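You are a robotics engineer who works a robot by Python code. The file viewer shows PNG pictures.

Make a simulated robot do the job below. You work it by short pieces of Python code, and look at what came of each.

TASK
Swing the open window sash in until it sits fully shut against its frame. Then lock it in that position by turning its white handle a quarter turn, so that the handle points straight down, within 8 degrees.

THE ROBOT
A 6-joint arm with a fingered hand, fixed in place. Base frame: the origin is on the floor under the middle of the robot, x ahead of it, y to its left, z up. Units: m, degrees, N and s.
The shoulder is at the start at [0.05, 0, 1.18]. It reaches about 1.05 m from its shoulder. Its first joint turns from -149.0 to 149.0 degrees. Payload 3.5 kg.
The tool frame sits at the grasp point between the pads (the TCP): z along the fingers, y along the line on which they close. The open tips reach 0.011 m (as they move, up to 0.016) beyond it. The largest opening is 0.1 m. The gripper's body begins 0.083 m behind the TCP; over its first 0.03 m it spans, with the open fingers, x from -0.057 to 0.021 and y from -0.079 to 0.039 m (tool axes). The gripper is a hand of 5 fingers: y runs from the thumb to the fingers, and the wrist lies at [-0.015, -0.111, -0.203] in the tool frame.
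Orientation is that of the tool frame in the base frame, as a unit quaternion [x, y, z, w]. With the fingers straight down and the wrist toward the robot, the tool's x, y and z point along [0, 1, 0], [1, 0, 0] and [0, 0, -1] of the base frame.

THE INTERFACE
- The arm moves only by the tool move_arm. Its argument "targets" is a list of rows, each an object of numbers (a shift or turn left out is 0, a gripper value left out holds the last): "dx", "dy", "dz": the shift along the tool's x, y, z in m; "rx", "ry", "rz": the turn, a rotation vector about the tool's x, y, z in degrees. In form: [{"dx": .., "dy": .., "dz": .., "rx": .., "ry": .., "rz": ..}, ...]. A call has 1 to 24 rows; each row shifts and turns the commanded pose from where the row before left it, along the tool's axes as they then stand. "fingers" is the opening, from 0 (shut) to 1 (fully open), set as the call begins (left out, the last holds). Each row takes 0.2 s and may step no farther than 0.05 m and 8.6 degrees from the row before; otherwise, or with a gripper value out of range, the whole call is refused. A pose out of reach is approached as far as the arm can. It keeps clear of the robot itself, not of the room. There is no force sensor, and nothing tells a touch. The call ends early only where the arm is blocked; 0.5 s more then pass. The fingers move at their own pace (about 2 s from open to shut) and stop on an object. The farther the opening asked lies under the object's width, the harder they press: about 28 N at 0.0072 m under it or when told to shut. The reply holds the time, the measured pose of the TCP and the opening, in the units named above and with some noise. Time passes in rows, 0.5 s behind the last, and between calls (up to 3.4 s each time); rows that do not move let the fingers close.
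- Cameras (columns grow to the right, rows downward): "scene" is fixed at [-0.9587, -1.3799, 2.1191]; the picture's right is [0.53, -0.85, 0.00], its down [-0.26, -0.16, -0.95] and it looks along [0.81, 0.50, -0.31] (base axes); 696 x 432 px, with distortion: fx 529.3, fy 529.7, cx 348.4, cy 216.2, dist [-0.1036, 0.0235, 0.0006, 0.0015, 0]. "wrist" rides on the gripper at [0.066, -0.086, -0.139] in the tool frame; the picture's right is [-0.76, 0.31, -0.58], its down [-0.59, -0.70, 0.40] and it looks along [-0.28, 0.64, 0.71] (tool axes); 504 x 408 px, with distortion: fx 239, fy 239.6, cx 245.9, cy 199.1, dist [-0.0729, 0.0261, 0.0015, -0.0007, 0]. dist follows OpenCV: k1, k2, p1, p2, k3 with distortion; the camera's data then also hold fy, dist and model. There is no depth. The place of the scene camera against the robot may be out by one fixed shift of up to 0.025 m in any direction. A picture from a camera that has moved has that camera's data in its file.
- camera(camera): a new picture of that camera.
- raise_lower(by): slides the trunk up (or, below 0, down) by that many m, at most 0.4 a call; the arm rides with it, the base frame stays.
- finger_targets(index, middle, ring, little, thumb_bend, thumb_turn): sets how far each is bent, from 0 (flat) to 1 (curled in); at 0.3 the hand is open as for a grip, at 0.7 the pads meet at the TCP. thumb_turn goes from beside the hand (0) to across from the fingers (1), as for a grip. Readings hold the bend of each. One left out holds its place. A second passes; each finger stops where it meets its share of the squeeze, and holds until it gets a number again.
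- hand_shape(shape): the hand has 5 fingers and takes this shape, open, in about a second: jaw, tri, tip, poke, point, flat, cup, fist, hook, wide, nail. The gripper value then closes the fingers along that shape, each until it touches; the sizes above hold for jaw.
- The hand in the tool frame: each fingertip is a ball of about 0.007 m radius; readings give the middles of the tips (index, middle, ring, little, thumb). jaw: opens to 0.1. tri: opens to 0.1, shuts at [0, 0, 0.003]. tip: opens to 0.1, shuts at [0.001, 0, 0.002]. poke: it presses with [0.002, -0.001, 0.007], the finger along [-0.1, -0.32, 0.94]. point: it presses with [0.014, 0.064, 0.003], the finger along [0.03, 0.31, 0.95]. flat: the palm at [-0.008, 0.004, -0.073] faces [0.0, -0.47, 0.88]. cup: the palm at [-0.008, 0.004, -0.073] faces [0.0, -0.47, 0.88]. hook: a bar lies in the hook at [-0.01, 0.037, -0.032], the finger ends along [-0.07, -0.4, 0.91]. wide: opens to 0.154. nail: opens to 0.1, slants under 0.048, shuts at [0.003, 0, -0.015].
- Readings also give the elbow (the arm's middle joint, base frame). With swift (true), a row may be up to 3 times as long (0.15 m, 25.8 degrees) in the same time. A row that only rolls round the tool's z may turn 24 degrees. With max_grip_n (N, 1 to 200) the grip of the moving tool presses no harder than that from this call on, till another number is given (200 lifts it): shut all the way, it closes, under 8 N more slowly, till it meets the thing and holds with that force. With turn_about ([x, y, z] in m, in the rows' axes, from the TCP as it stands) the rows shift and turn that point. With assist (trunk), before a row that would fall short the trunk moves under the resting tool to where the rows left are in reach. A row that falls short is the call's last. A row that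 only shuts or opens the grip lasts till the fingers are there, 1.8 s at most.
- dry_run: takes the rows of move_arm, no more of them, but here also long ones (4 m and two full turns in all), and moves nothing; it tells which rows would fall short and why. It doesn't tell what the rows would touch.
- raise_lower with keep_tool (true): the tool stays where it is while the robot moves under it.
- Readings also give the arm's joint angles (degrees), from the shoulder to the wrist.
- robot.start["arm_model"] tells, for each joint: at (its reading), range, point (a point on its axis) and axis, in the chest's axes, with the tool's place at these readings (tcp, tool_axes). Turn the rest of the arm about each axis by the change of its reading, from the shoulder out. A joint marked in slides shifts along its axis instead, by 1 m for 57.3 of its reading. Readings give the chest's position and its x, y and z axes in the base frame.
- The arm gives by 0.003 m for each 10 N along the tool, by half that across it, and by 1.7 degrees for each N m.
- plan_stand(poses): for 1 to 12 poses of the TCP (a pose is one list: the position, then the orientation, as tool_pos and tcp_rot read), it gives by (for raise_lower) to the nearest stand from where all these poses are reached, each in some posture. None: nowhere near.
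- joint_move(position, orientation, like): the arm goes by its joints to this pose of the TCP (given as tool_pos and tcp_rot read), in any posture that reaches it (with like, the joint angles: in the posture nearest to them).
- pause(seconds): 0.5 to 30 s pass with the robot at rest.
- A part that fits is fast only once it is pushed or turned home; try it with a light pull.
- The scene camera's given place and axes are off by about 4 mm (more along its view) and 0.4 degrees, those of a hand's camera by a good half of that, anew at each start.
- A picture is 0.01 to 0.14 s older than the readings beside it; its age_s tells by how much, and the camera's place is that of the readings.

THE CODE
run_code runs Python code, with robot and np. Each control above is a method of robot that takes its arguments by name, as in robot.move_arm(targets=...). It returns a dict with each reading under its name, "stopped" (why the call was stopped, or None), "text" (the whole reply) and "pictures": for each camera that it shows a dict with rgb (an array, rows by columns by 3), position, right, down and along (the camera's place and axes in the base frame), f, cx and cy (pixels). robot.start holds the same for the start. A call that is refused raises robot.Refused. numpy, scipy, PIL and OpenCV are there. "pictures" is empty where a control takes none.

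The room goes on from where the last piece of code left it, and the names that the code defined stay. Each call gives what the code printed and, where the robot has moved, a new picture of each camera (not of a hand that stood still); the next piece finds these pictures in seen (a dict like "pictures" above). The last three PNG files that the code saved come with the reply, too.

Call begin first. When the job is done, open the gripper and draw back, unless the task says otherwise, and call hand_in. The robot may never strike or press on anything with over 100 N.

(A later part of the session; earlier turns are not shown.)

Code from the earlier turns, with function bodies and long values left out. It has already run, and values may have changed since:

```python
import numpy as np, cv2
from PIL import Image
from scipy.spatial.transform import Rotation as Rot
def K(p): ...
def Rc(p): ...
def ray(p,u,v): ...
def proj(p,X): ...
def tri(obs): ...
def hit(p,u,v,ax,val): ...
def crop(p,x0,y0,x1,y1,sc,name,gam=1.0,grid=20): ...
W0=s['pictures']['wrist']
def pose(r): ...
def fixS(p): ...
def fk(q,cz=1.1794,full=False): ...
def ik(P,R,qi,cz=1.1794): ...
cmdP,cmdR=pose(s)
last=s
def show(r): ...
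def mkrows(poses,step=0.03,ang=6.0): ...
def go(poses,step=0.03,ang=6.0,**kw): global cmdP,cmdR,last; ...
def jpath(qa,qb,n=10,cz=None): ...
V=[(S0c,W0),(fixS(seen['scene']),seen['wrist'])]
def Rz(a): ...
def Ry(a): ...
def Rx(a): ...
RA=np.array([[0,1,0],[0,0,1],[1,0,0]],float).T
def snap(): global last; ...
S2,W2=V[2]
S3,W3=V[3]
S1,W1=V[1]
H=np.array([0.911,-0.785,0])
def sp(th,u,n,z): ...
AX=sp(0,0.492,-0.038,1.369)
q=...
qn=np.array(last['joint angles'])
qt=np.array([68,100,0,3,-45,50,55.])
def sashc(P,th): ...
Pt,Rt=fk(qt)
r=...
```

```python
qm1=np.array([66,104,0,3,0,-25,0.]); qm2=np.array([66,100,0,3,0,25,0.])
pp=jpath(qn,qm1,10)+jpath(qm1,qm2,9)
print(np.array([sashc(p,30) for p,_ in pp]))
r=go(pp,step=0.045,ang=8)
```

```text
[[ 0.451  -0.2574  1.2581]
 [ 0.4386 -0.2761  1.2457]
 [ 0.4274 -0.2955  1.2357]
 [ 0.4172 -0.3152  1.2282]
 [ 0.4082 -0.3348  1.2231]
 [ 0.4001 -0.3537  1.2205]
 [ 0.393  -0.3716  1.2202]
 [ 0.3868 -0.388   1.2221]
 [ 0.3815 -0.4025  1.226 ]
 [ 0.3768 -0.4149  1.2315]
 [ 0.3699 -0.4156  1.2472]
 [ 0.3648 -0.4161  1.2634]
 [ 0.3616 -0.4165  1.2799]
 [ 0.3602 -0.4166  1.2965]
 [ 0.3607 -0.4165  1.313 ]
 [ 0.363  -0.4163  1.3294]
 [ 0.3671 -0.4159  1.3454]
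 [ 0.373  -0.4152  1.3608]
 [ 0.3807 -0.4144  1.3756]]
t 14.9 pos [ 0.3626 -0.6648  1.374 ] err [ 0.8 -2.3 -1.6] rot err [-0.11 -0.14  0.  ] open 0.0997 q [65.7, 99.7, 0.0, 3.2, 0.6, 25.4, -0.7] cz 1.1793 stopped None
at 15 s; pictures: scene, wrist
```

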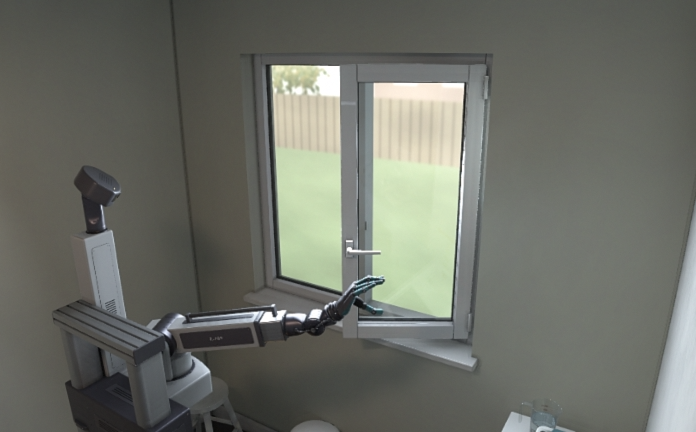

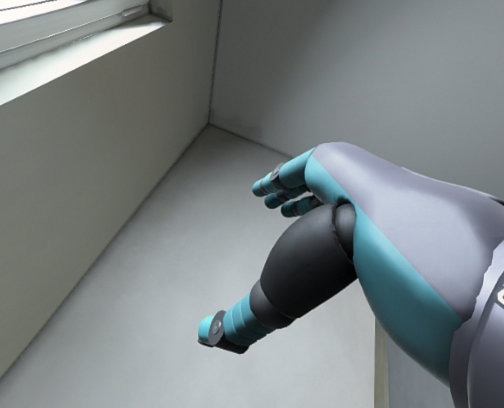

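```python
qn=np.array(last['joint angles'])
Pp,Rp=sp(30,0.495,-0.09,1.27),Rz(30)@RA
qp,c=ik(Pp,Rp,[55,88,0,8,-52,86,85])
pp=jpath(qn,qp,16); print(np.array([sashc(p,30) for p,_ in pp]))
r=go(pp,step=0.045,ang=8,fingers=0.05)
print(r['text']); snap()
```

```text
[[ 0.375  -0.3955  1.3793]
 [ 0.3744 -0.3772  1.3836]
 [ 0.375  -0.3574  1.3867]
 [ 0.3767 -0.3363  1.3882]
 [ 0.3797 -0.3142  1.3882]
 [ 0.3841 -0.2913  1.3863]
 [ 0.3898 -0.2679  1.3826]
 [ 0.3968 -0.2444  1.377 ]
 [ 0.4052 -0.2211  1.3694]
 [ 0.4149 -0.1984  1.3599]
 [ 0.4258 -0.1765  1.3486]
 [ 0.4379 -0.1558  1.3356]
 [ 0.451  -0.1365  1.321 ]
 [ 0.465  -0.119   1.3051]
 [ 0.4797 -0.1034  1.2879]
 [ 0.495  -0.09    1.2699]]
t 18.5 pos [ 0.5873 -0.4025  1.2701] err [ 1.7 -1.2  0.2] rot err [-0.11 -0.03  0.02] open 0.0045 q [54.4, 88.1, 0.0, 8.9, -52.9, 86.8, 85.1] cz 1.1793 stopped None
clock: 18.5
tool_pos: [0.5873, -0.4025, 1.2701]
tcp_rot: [0.353, 0.613, 0.612, 0.354]
opening: 0.0045
shape: jaw
bend: [0.68, 0.68, 0.67, 0.67, 0.68, 1.0]
fingertips: [[0.0055, 0.0104, 0.0027], [-0.0105, 0.0102, 0.0043], [-0.0261, 0.0111, 0.0004], [-0.0429, 0.0118, -0.0113], [-0.0004, -0.0117, 0.0037]]
joint angles: [54.4, 88.1, 0.0, 8.9, -52.9, 86.8, 85.1]
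elbow: [0.3632, -0.4371, 1.1631]
joints allow a turn about the tool's z of: [70.0, -60.0]
trunk travel left (down, up): [-0.675, 0.035]
chest position: [-0.001, -0.0013, 1.1793]
chest axes: [[1.0, 0.0, 0.001], [0.0, 1.0, 0.0005], [-0.001, -0.0005, 1.0]]
t 19.0 pos [ 0.5867 -0.4028  1.2697] err [ 1.1 -1.5 -0.2] rot err [-0.18  0.01  0.2 ] open 0.0045 q [54.4, 88.1, 0.0, 9.0, -53.0, 86.8, 85.1] cz 1.1793 stopped None
at 19 s; pictures: scene, wrist
```

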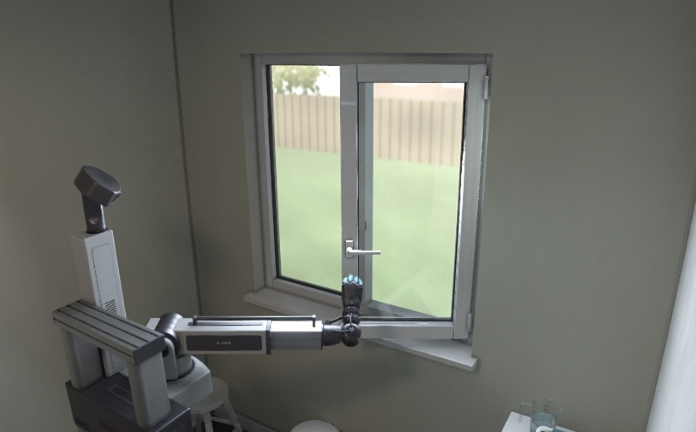

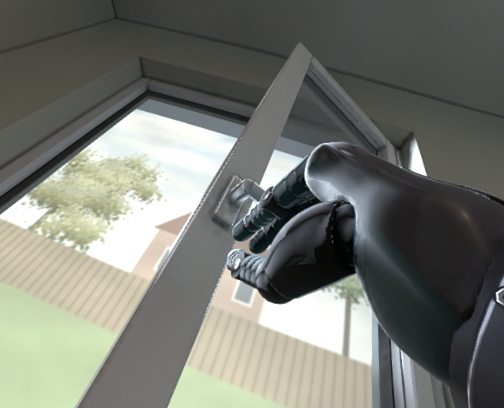

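```python
def model(th,a=0):
    L=[]
    for u in (0.516,0.456): L.append([sp(th,u,0.005,z) for z in np.linspace(0.972,2.03,40)])
    L.append([sp(th,u,0.005,0.972) for u in np.linspace(0.0,0.516,20)])
    L.append([sp(th,u,-0.005,z) for u,z in [(0.478,1.336),(0.506,1.336),(0.506,1.402),(0.478,1.402),(0.478,1.336)]])
    c,s_=np.cos(np.radians(a)),np.sin(np.radians(a))
    L.append([sp(th,0.492,-0.005,1.369),sp(th,0.492,-0.039,1.369),sp(th,0.492-0.122*c,-0.039,1.369-0.122*s_)])
    return L
def overlay(p,L,box,sc,name,gam=0.7):
    x0,y0,x1,y1=box
    crop(p,x0,y0,x1,y1,sc,name,gam)
    im=np.array(Image.open(name))
    for l in L:
        l=np.array(l); Y=(l-p['position'])@Rc(p)
        ok=(Y[:,2]>0.02)&(np.hypot(Y[:,0],Y[:,1])<1.6*Y[:,2])
        uv=(proj(p,l)-[x0,y0]+.5)*sc
        for i in range(len(l)-1):
            if ok[i] and ok[i+1]: cv2.line(im,tuple(int(x) for x in uv[i]),tuple(int(x) for x in uv[i+1]),(255,0,255),1)
    Image.fromarray(im).save(name)
overlay(V[-1][1],model(30),(60,20,380,408),3,'a.png')
overlay(V[-1][0],model(30),(320,220,490,350),6,'b.png')
```

```text
at 19 s; pictures: a.png, b.png
```

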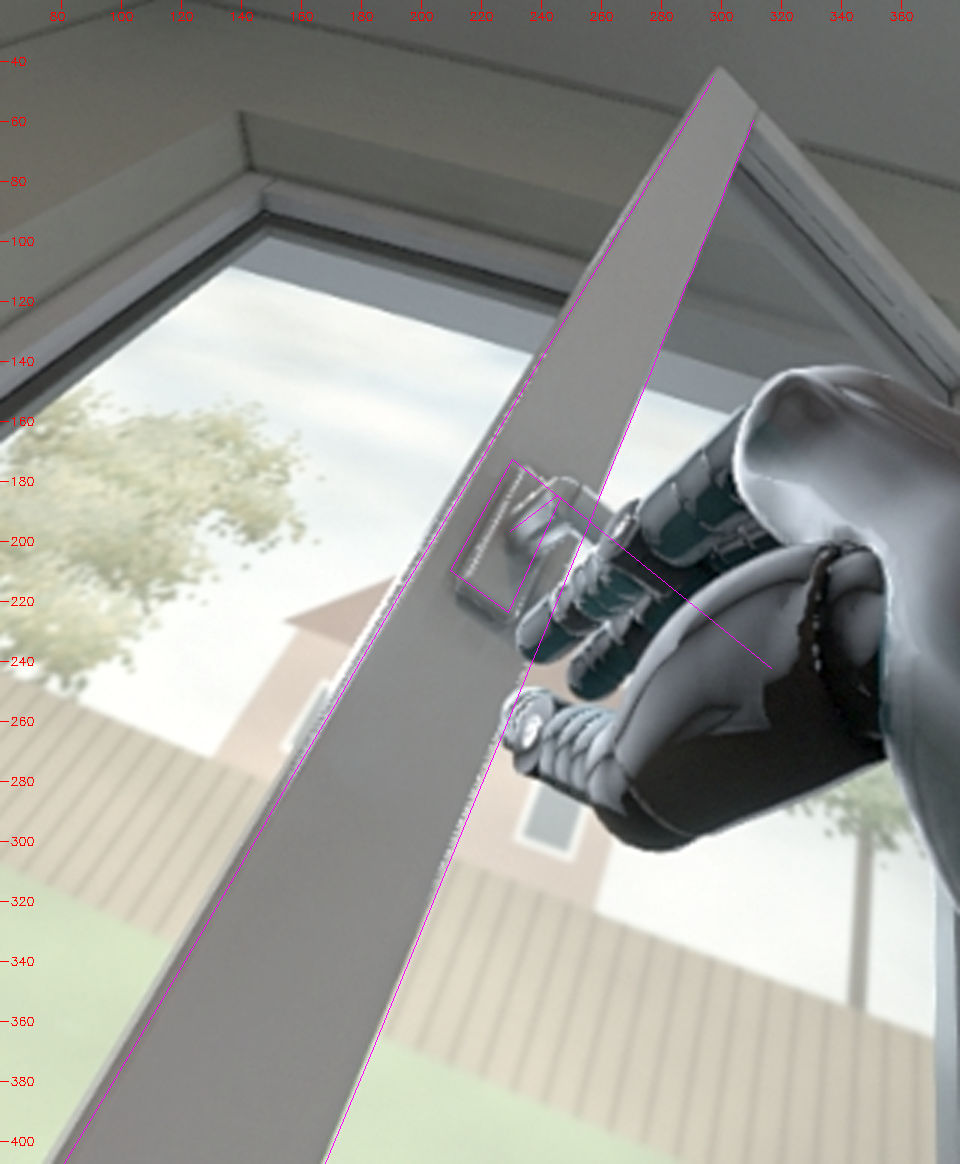

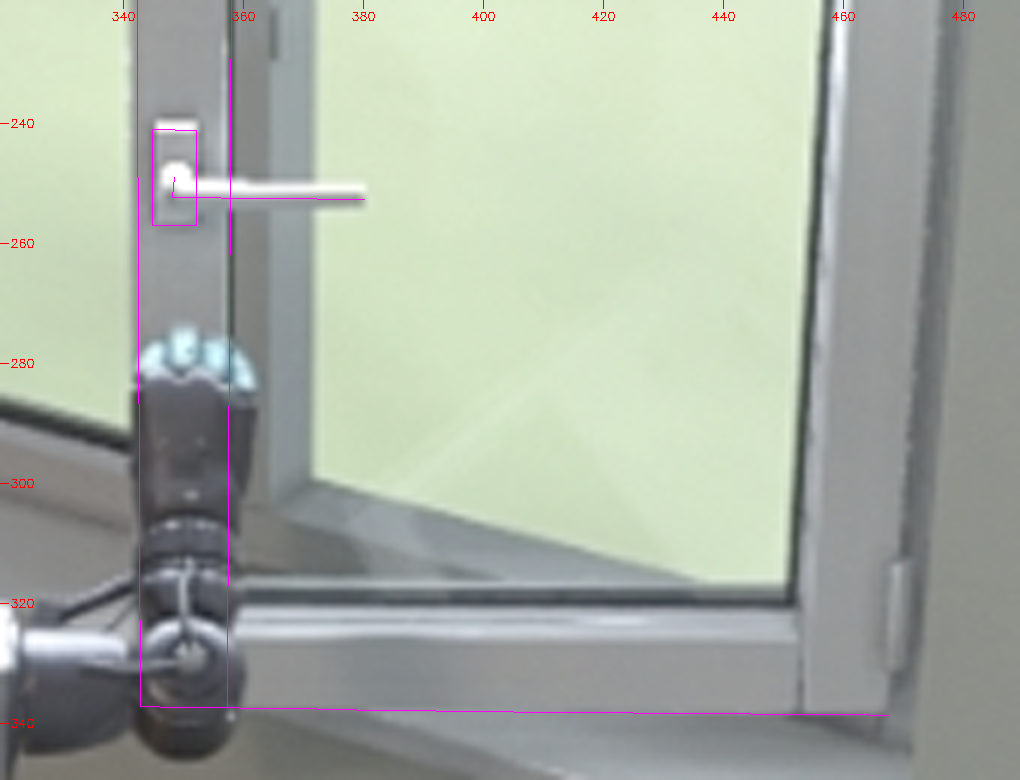

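```python
go([(sp(30,0.495,-0.02,1.27),Rz(30)@RA)],step=0.015)
go([(sp(30,0.495,-0.006,1.27),Rz(30)@RA)]+[(sp(t,0.495,-0.006,1.27),Rz(t)@RA) for t in np.arange(29.5,27.9,-0.5)],step=0.004)
go([(sp(t,0.495,-0.006,1.27),Rz(t)@RA) for t in np.arange(27.2,15,-0.8)]+[(sp(15,0.495,-0.006,1.27),Rz(15)@RA)],step=0.01)
snap(); print(last['fingertips'])
overlay(V[-1][1],model(15),(60,20,380,408),3,'a.png')
overlay(V[-1][0],model(15),(320,210,490,350),6,'b.png')
```

```text
t 20.4 pos [ 0.6465 -0.3666  1.2709] err [ 0.3 -0.3  0.9] rot err [-0.18  0.01  0.2 ] open 0.0045 q [48.3, 88.2, 0.0, 9.5, -52.4, 81.9, 81.4] cz 1.1793 stopped None
t 23.1 pos [ 0.6729 -0.3522  1.271 ] err [-0.4 -1.4  1. ] rot err [-0.19 -0.17  0.13] open 0.0059 q [45.6, 88.2, 0.0, 9.6, -51.5, 78.3, 78.4] cz 1.1793 stopped None
t 26.9 pos [ 0.7785 -0.3098  1.2712] err [ 1.4 -1.4  1.2] rot err [-0.02 -0.29  0.22] open 0.0046 q [35.1, 88.2, 0.0, 10.2, -44.8, 60.8, 61.9] cz 1.1797 stopped None
t 27.4 pos [ 0.7785 -0.3097  1.2713] err [ 1.4 -1.3  1.3] rot err [-0.03 -0.18  0.34] open 0.005 q [35.1, 88.2, 0.0, 10.2, -44.8, 60.8, 61.9] cz 1.1797 stopped None
[[0.0055, 0.0104, 0.0027], [-0.0105, 0.0102, 0.0043], [-0.0261, 0.0111, 0.0004], [-0.0429, 0.0118, -0.0113], [-0.0001, -0.0119, 0.004]]
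at 27 s; pictures: scene, wrist, a.png, b.png
```

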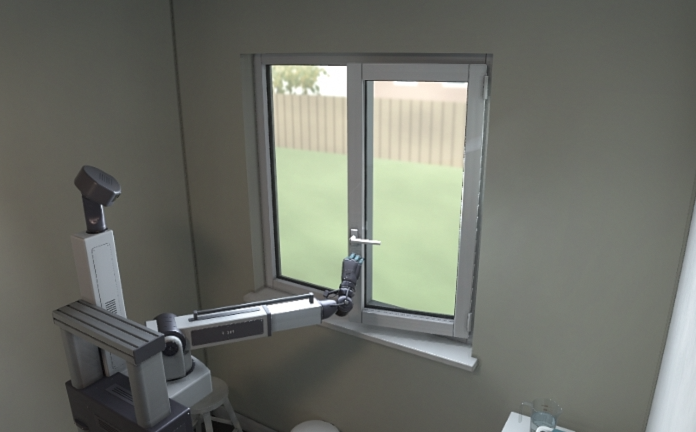

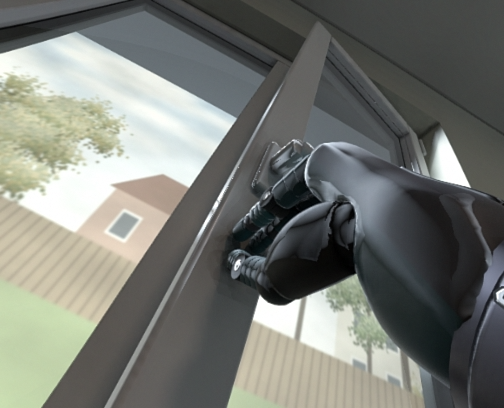

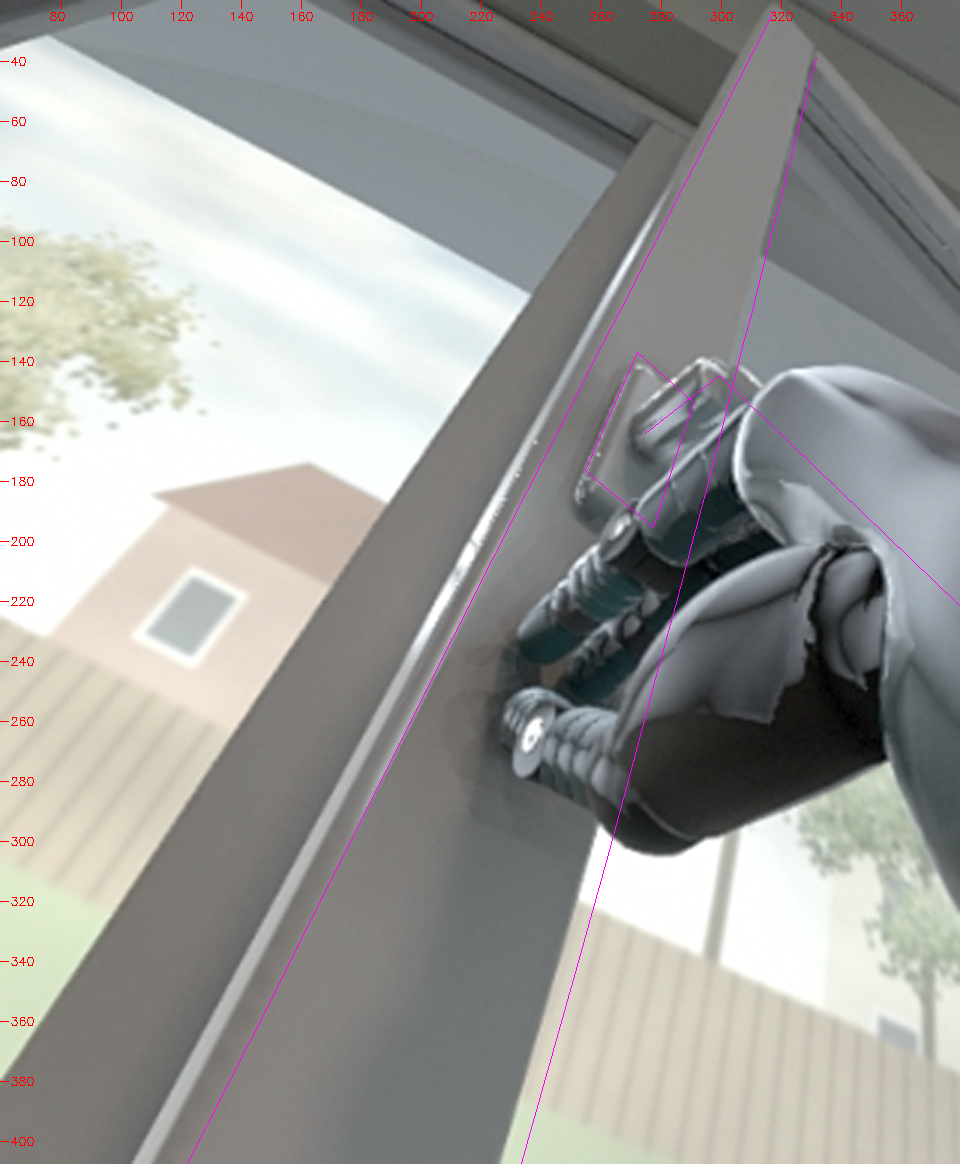

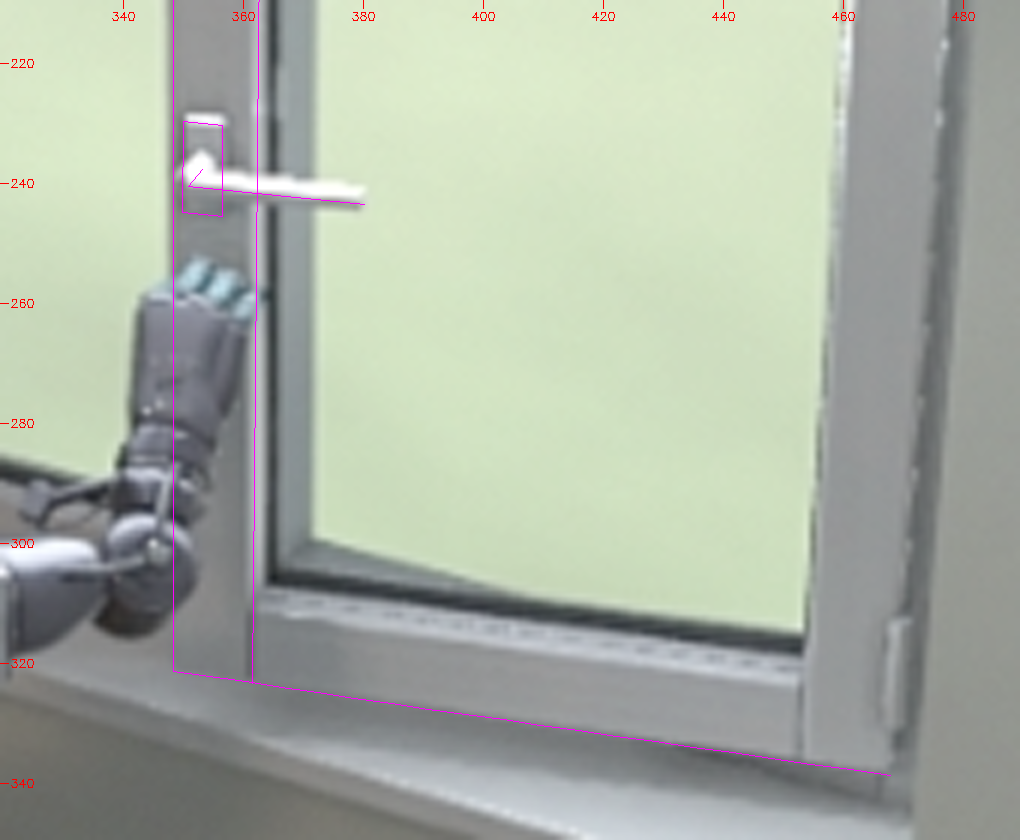

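```python
def pushto(t0,t1,d): 
    n=int(np.ceil(abs(t1-t0)/d-1e-6))
    return go([(sp(t,0.495,-0.006,1.27),Rz(t)@RA) for t in np.linspace(t0,t1,n+1)[1:]],step=0.01)
pushto(15,3,0.7)
t=3
for t1 in (2.5,2,1.5,1.0,0.6):
    r=pushto(t,t1,0.25); t=t1; print(t, r['bend'], r['fingertips'][1], r['fingertips'][4])
    if (np.array(r['tool_pos'])-cmdP)[0]<-0.003: break
snap()
overlay(V[-1][1],model(t),(60,20,380,408),3,'a.png')
overlay(V[-1][0],model(t),(320,200,490,350),6,'b.png')
```

```text
t 32.2 pos [ 0.881  -0.2933  1.2712] err [ 1.9 -2.3  1.2] rot err [ 0.06 -0.06  0.38] open 0.0051 q [26.9, 88.3, 0.0, 13.0, -32.7, 47.6, 42.7] cz 1.1797 stopped None
t 33.1 pos [ 0.8858 -0.2937  1.2695] err [ 2.4 -3.  -0.5] rot err [ 0.17 -0.05  0.31] open 0.0051 q [26.6, 88.4, 0.0, 13.1, -32.1, 47.2, 41.8] cz 1.1797 stopped None
2.5 [0.68, 0.68, 0.67, 0.67, 0.68, 1.0] [-0.0105, 0.0102, 0.0043] [0.0, -0.0099, 0.003]
t 33.9 pos [ 0.8887 -0.2938  1.2709] err [ 1.  -3.3  0.9] rot err [ 0.06 -0.06  0.24] open 0.0055 q [26.4, 88.3, 0.0, 13.2, -31.5, 46.8, 40.9] cz 1.1797 stopped None
2 [0.68, 0.68, 0.67, 0.67, 0.68, 1.0] [-0.0105, 0.0102, 0.0043] [-0.0009, -0.0106, 0.0028]
t 34.8 pos [ 0.8934 -0.2923  1.2697] err [ 1.4 -2.  -0.3] rot err [ 0.17 -0.06  0.16] open 0.0062 q [26.1, 88.3, 0.0, 13.4, -30.8, 46.4, 40.0] cz 1.1797 stopped None
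1.5 [0.68, 0.68, 0.67, 0.67, 0.67, 1.0] [-0.0105, 0.0102, 0.0043] [-0.0007, -0.0113, 0.0021]
t 35.7 pos [ 0.8969 -0.2948  1.2715] err [ 0.5 -4.6  1.5] rot err [ 0.12 -0.11 -0.08] open 0.0045 q [25.9, 88.3, 0.0, 13.6, -30.2, 46.1, 39.1] cz 1.1797 stopped None
1.0 [0.68, 0.68, 0.67, 0.67, 0.69, 1.0] [-0.0105, 0.0102, 0.0043] [0.001, -0.0101, 0.003]
t 36.4 pos [ 0.9021 -0.2933  1.2705] err [ 2.3 -3.2  0.5] rot err [ 0.12 -0.11  0.09] open 0.0046 q [25.6, 88.4, 0.0, 13.7, -29.5, 45.7, 38.2] cz 1.1797 stopped None
0.6 [0.68, 0.68, 0.67, 0.67, 0.68, 1.0] [-0.0105, 0.0102, 0.0043] [0.001, -0.0101, 0.003]
t 36.9 pos [ 0.9021 -0.2932  1.2705] err [ 2.3 -3.1  0.5] rot err [ 0.12 -0.11 -0.14] open 0.0048 q [25.6, 88.4, 0.0, 13.7, -29.5, 45.6, 38.2] cz 1.1797 stopped None
at 37 s; pictures: scene, wrist, a.png, b.png
```

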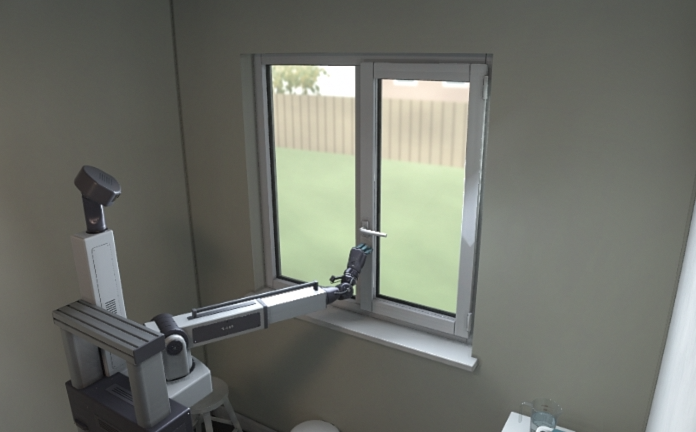

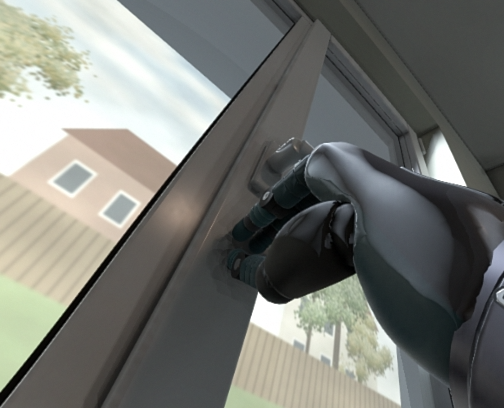

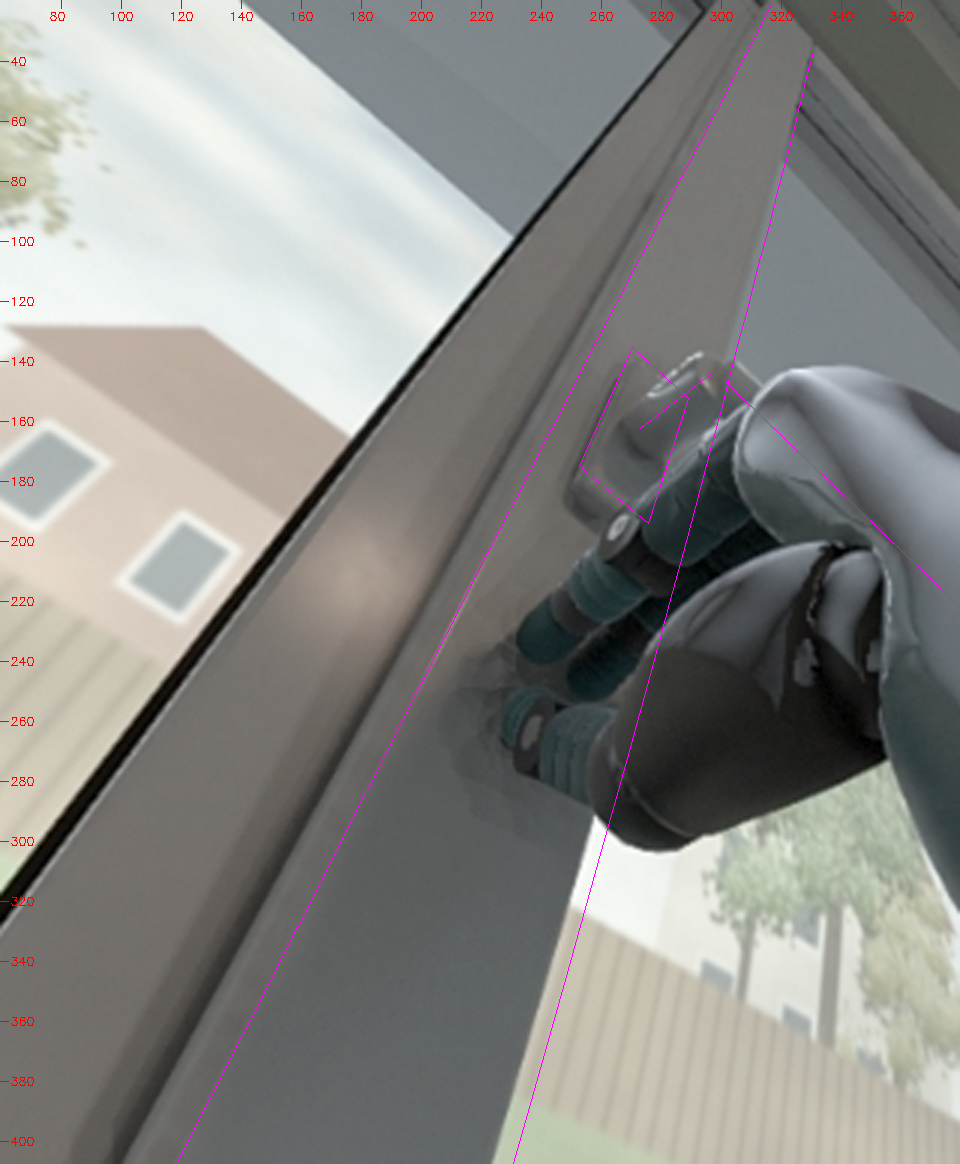

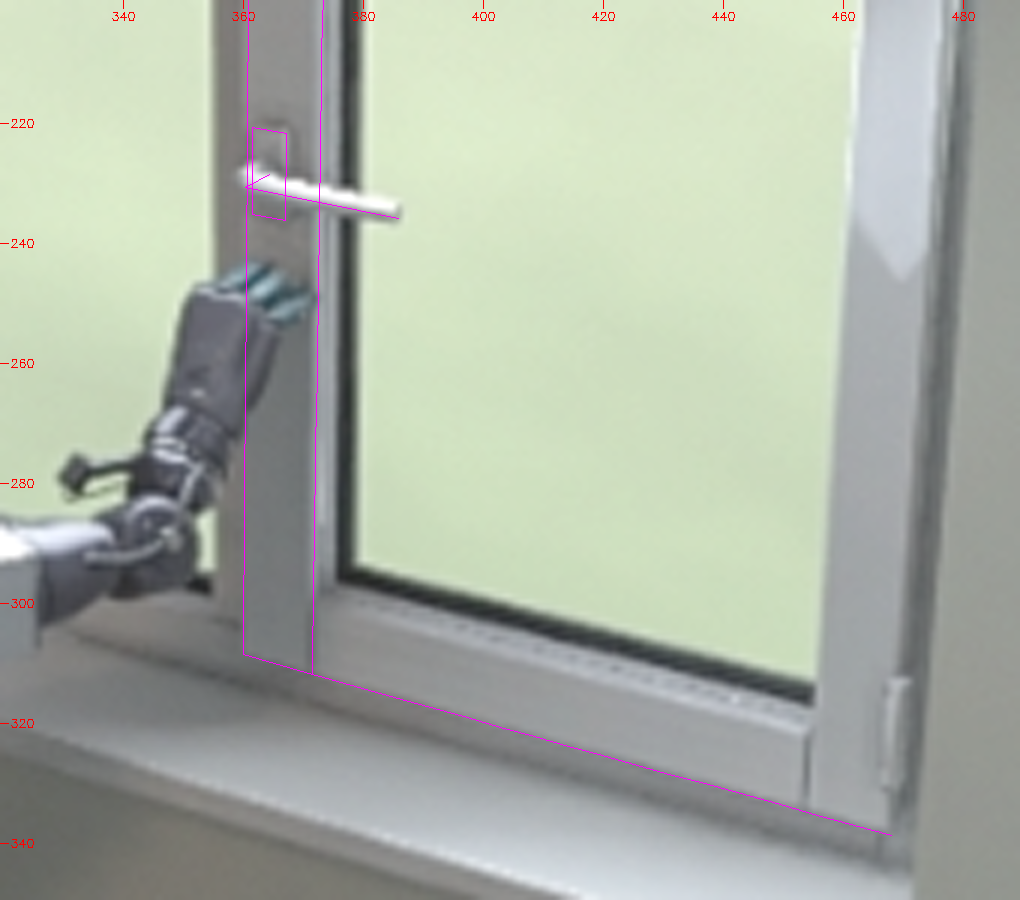

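```python
for t1 in (0.35,0.1,-0.15,-0.4,-0.65,-0.9):
    r=pushto(t,t1,0.25); t=t1; print(t, cmdP, r['bend'], r['fingertips'][1], r['fingertips'][4])
    if (np.array(r['tool_pos'])-cmdP)[0]<-0.0025 or r['stopped']: break
snap()
overlay(V[-1][1],model(0),(60,20,380,408),3,'a.png')
```

```text
t 37.7 pos [ 0.9026 -0.2936  1.2703] err [ 0.6 -3.6  0.3] rot err [ 0.06 -0.17 -0.18] open 0.0052 q [25.5, 88.3, 0.0, 13.7, -29.1, 45.4, 37.5] cz 1.1797 stopped None
0.35 [ 0.902 -0.29   1.27 ] [0.68, 0.68, 0.67, 0.67, 0.68, 1.0] [-0.0105, 0.0102, 0.0043] [0.0011, -0.0096, 0.0028]
t 38.4 pos [ 0.8999 -0.2935  1.2708] err [-4.2 -3.5  0.8] rot err [-0.11 -0.    0.01] open 0.0054 q [25.4, 88.3, 0.0, 13.7, -29.1, 45.3, 37.4] cz 1.179 stopped None
0.1 [ 0.9041 -0.29    1.27  ] [0.68, 0.68, 0.67, 0.67, 0.68, 1.0] [-0.0105, 0.0102, 0.0043] [-0.0002, -0.0101, 0.0029]
t 38.9 pos [ 0.8999 -0.2933  1.2708] err [-4.2 -3.3  0.8] rot err [ 0.06  0.06 -0.04] open 0.0054 q [25.4, 88.3, 0.0, 13.7, -29.1, 45.3, 37.5] cz 1.179 stopped None
at 39 s; pictures: scene, wrist, a.png
```

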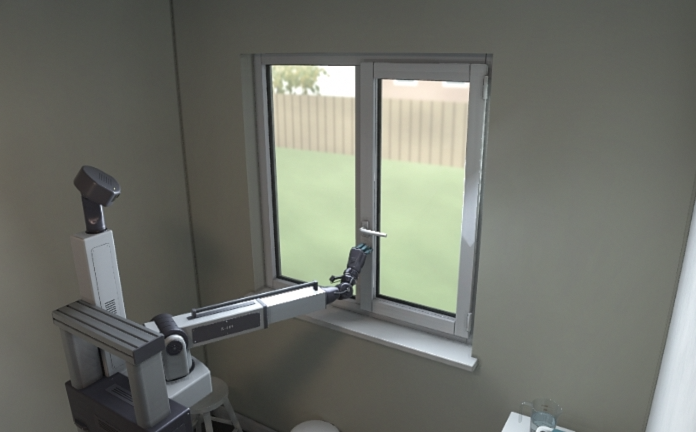

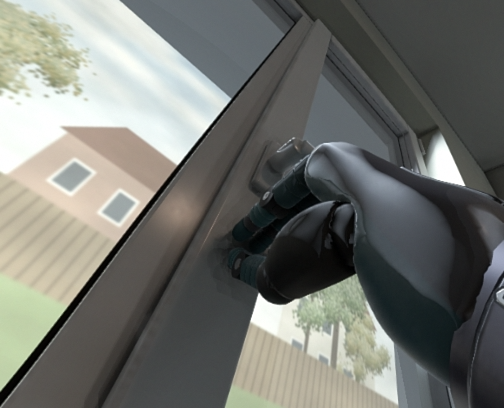

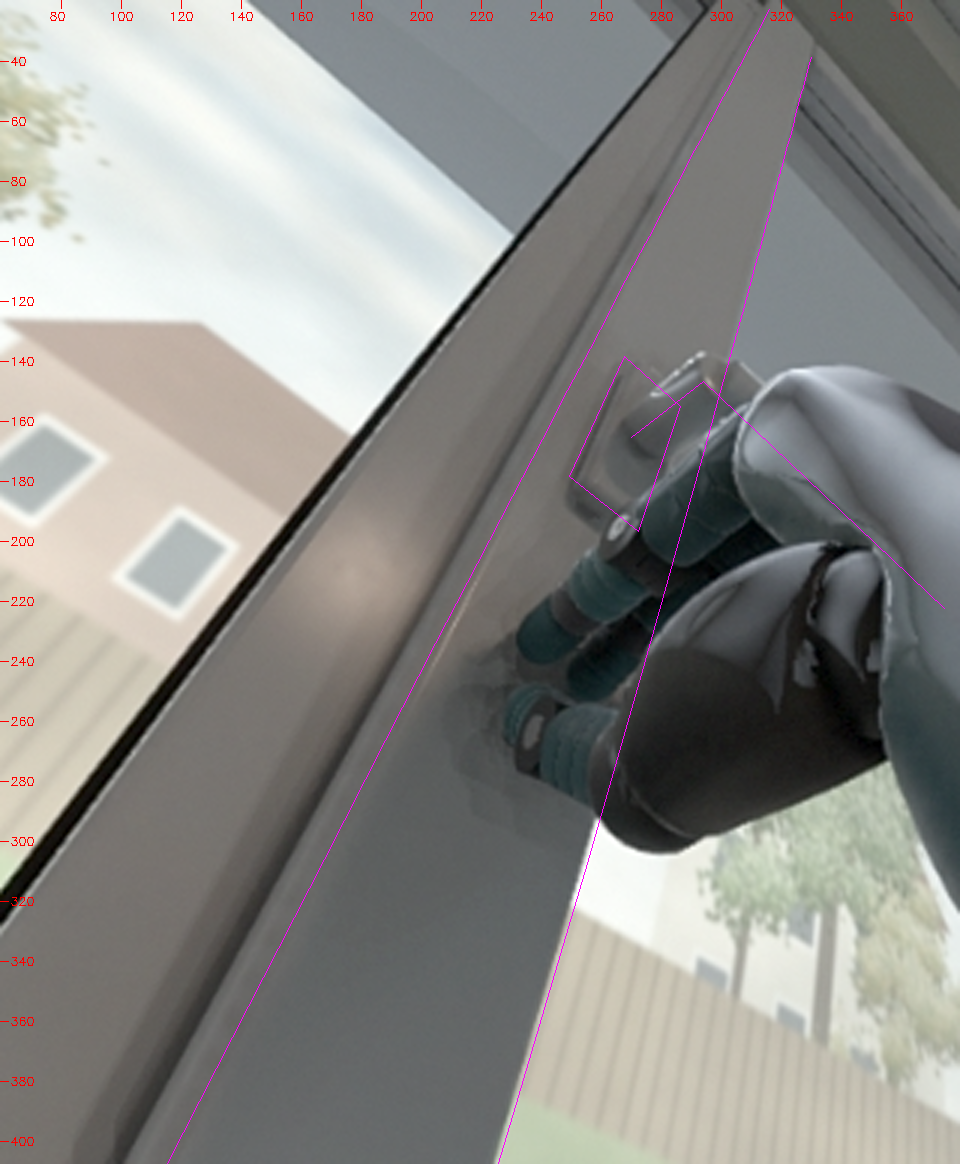

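```python
iA=len(V)-1
for t1 in (-0.15,-0.4):
    r=pushto(t,t1,0.25); t=t1; print(t, cmdP, r['bend'], r['fingertips'][1], r['fingertips'][4], r['chest position'],r['chest axes'][0],r['elbow'])
    if r['stopped']: break
iB=snap()
a=V[iA][1]['rgb'];b=V[iB][1]['rgb']
im=np.dstack([a.mean(2),b.mean(2),b.mean(2)]); im=((im/255)**0.6*255).astype(np.uint8)
Image.fromarray(im).resize((1260,1020),Image.LANCZOS).save('a.png')
```

```text
t 39.3 pos [ 0.9001 -0.2935  1.2707] err [-6.2 -3.5  0.7] rot err [0.   0.11 0.04] open 0.0059 q [25.3, 88.3, 0.0, 13.7, -28.9, 44.9, 37.0] cz 1.1807 stopped None
-0.15 [ 0.9063 -0.29    1.27  ] [0.68, 0.68, 0.67, 0.67, 0.67, 1.0] [-0.0105, 0.0102, 0.0043] [-0.0004, -0.0106, 0.0025] [-0.0028, 0.0008, 1.1807] [1.0, 0.0, 0.0022] [0.6135, -0.2643, 1.1627]
t 39.7 pos [ 0.9002 -0.2935  1.2708] err [-8.3 -3.5  0.8] rot err [0.   0.23 0.17] open 0.006 q [25.3, 88.3, 0.0, 13.8, -28.9, 44.8, 37.0] cz 1.1791 stopped None
-0.4 [ 0.9085 -0.29    1.27  ] [0.68, 0.68, 0.67, 0.67, 0.67, 1.0] [-0.0103, 0.0095, 0.0034] [-0.0004, -0.0106, 0.0025] [-0.0035, 0.0, 1.1791] [1.0, -0.0002, 0.0028] [0.6084, -0.2667, 1.1622]
t 40.2 pos [ 0.8999 -0.2935  1.2709] err [-8.6 -3.5  0.9] rot err [0.   0.34 0.29] open 0.0046 q [25.3, 88.3, 0.0, 13.8, -28.9, 44.8, 37.0] cz 1.1791 stopped None
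at 40 s; pictures: scene, wrist, a.png
```

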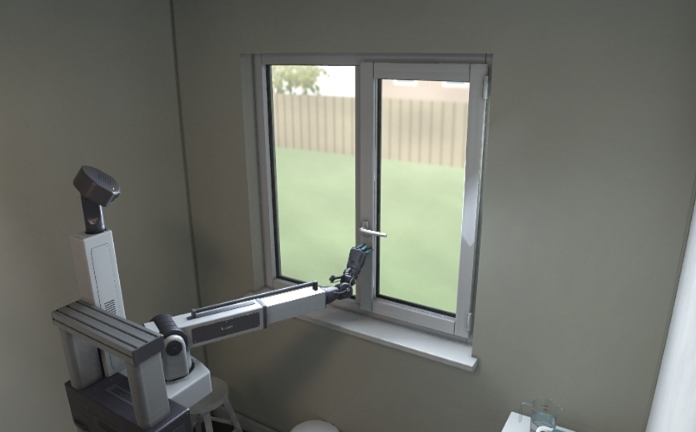

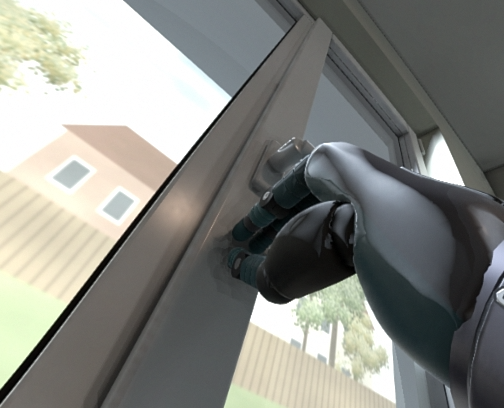

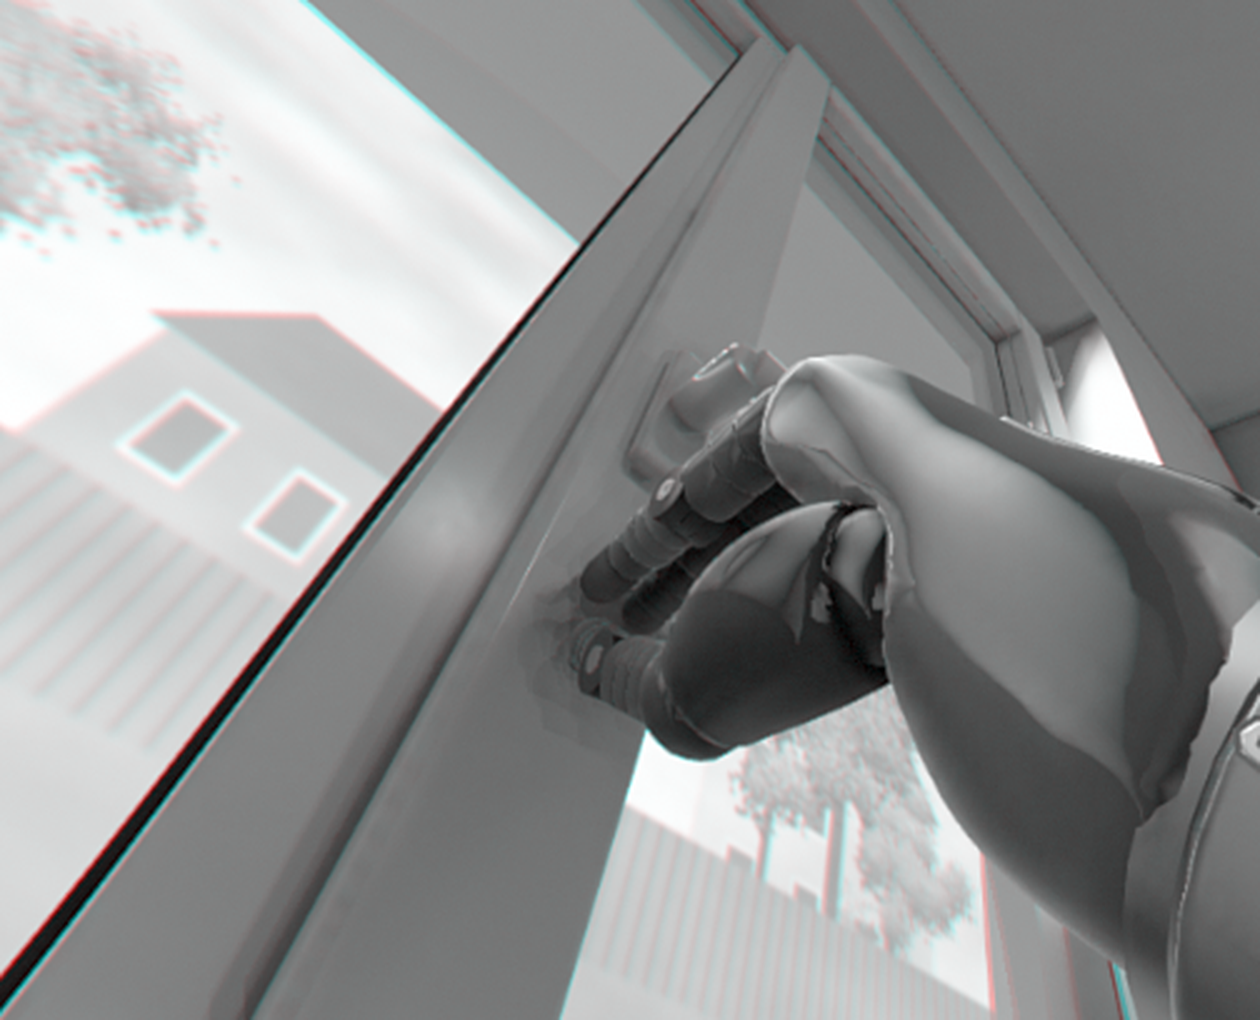

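```python
go([(np.array([0.893,-0.29,1.27]),RA)],step=0.003)
iC=snap()
go([(np.array([0.80,-0.29,1.27]),RA)],step=0.02)
iD=snap()
def cmp(a,b,box,sc,name):
    x0,y0,x1,y1=box
    a=a['rgb'][y0:y1,x0:x1];b=b['rgb'][y0:y1,x0:x1]
    im=np.dstack([a.mean(2),b.mean(2),b.mean(2)]); im=((im/255)**0.7*255).astype(np.uint8)
    Image.fromarray(cv2.resize(im,None,fx=sc,fy=sc,interpolation=cv2.INTER_CUBIC)).save(name)
cmp(V[iB][1],V[iC][1],(100,0,400,408),3,'a.png')
cmp(V[iB][0],V[iD][0],(330,50,500,350),4,'b.png')
overlay(V[iD][1],model(0.4),(60,20,380,408),3,'c.png')
```

```text
t 41.9 pos [ 0.894  -0.2934  1.2699] err [ 1.  -3.4 -0.1] rot err [-0.06 -0.06 -0.29] open 0.0043 q [25.6, 88.3, 0.0, 13.3, -28.8, 45.2, 37.0] cz 1.1804 stopped None
t 42.4 pos [ 0.8939 -0.2935  1.2699] err [ 0.9 -3.5 -0.1] rot err [-0.    0.   -0.23] open 0.0039 q [25.6, 88.3, 0.0, 13.3, -28.8, 45.2, 37.1] cz 1.1804 stopped None
t 43.8 pos [ 0.8006 -0.2933  1.2723] err [ 0.6 -3.3  2.3] rot err [ 0.06 -0.06 -0.06] open 0.0039 q [29.3, 88.2, 0.0, 8.6, -32.2, 47.4, 41.8] cz 1.1804 stopped None
t 44.3 pos [ 0.801  -0.2934  1.2724] err [ 1.  -3.4  2.4] rot err [0.   0.   0.23] open 0.0039 q [29.3, 88.2, 0.0, 8.6, -32.2, 47.5, 41.9] cz 1.1804 stopped None
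at 44 s; pictures: scene, wrist, a.png, b.png, c.png
```

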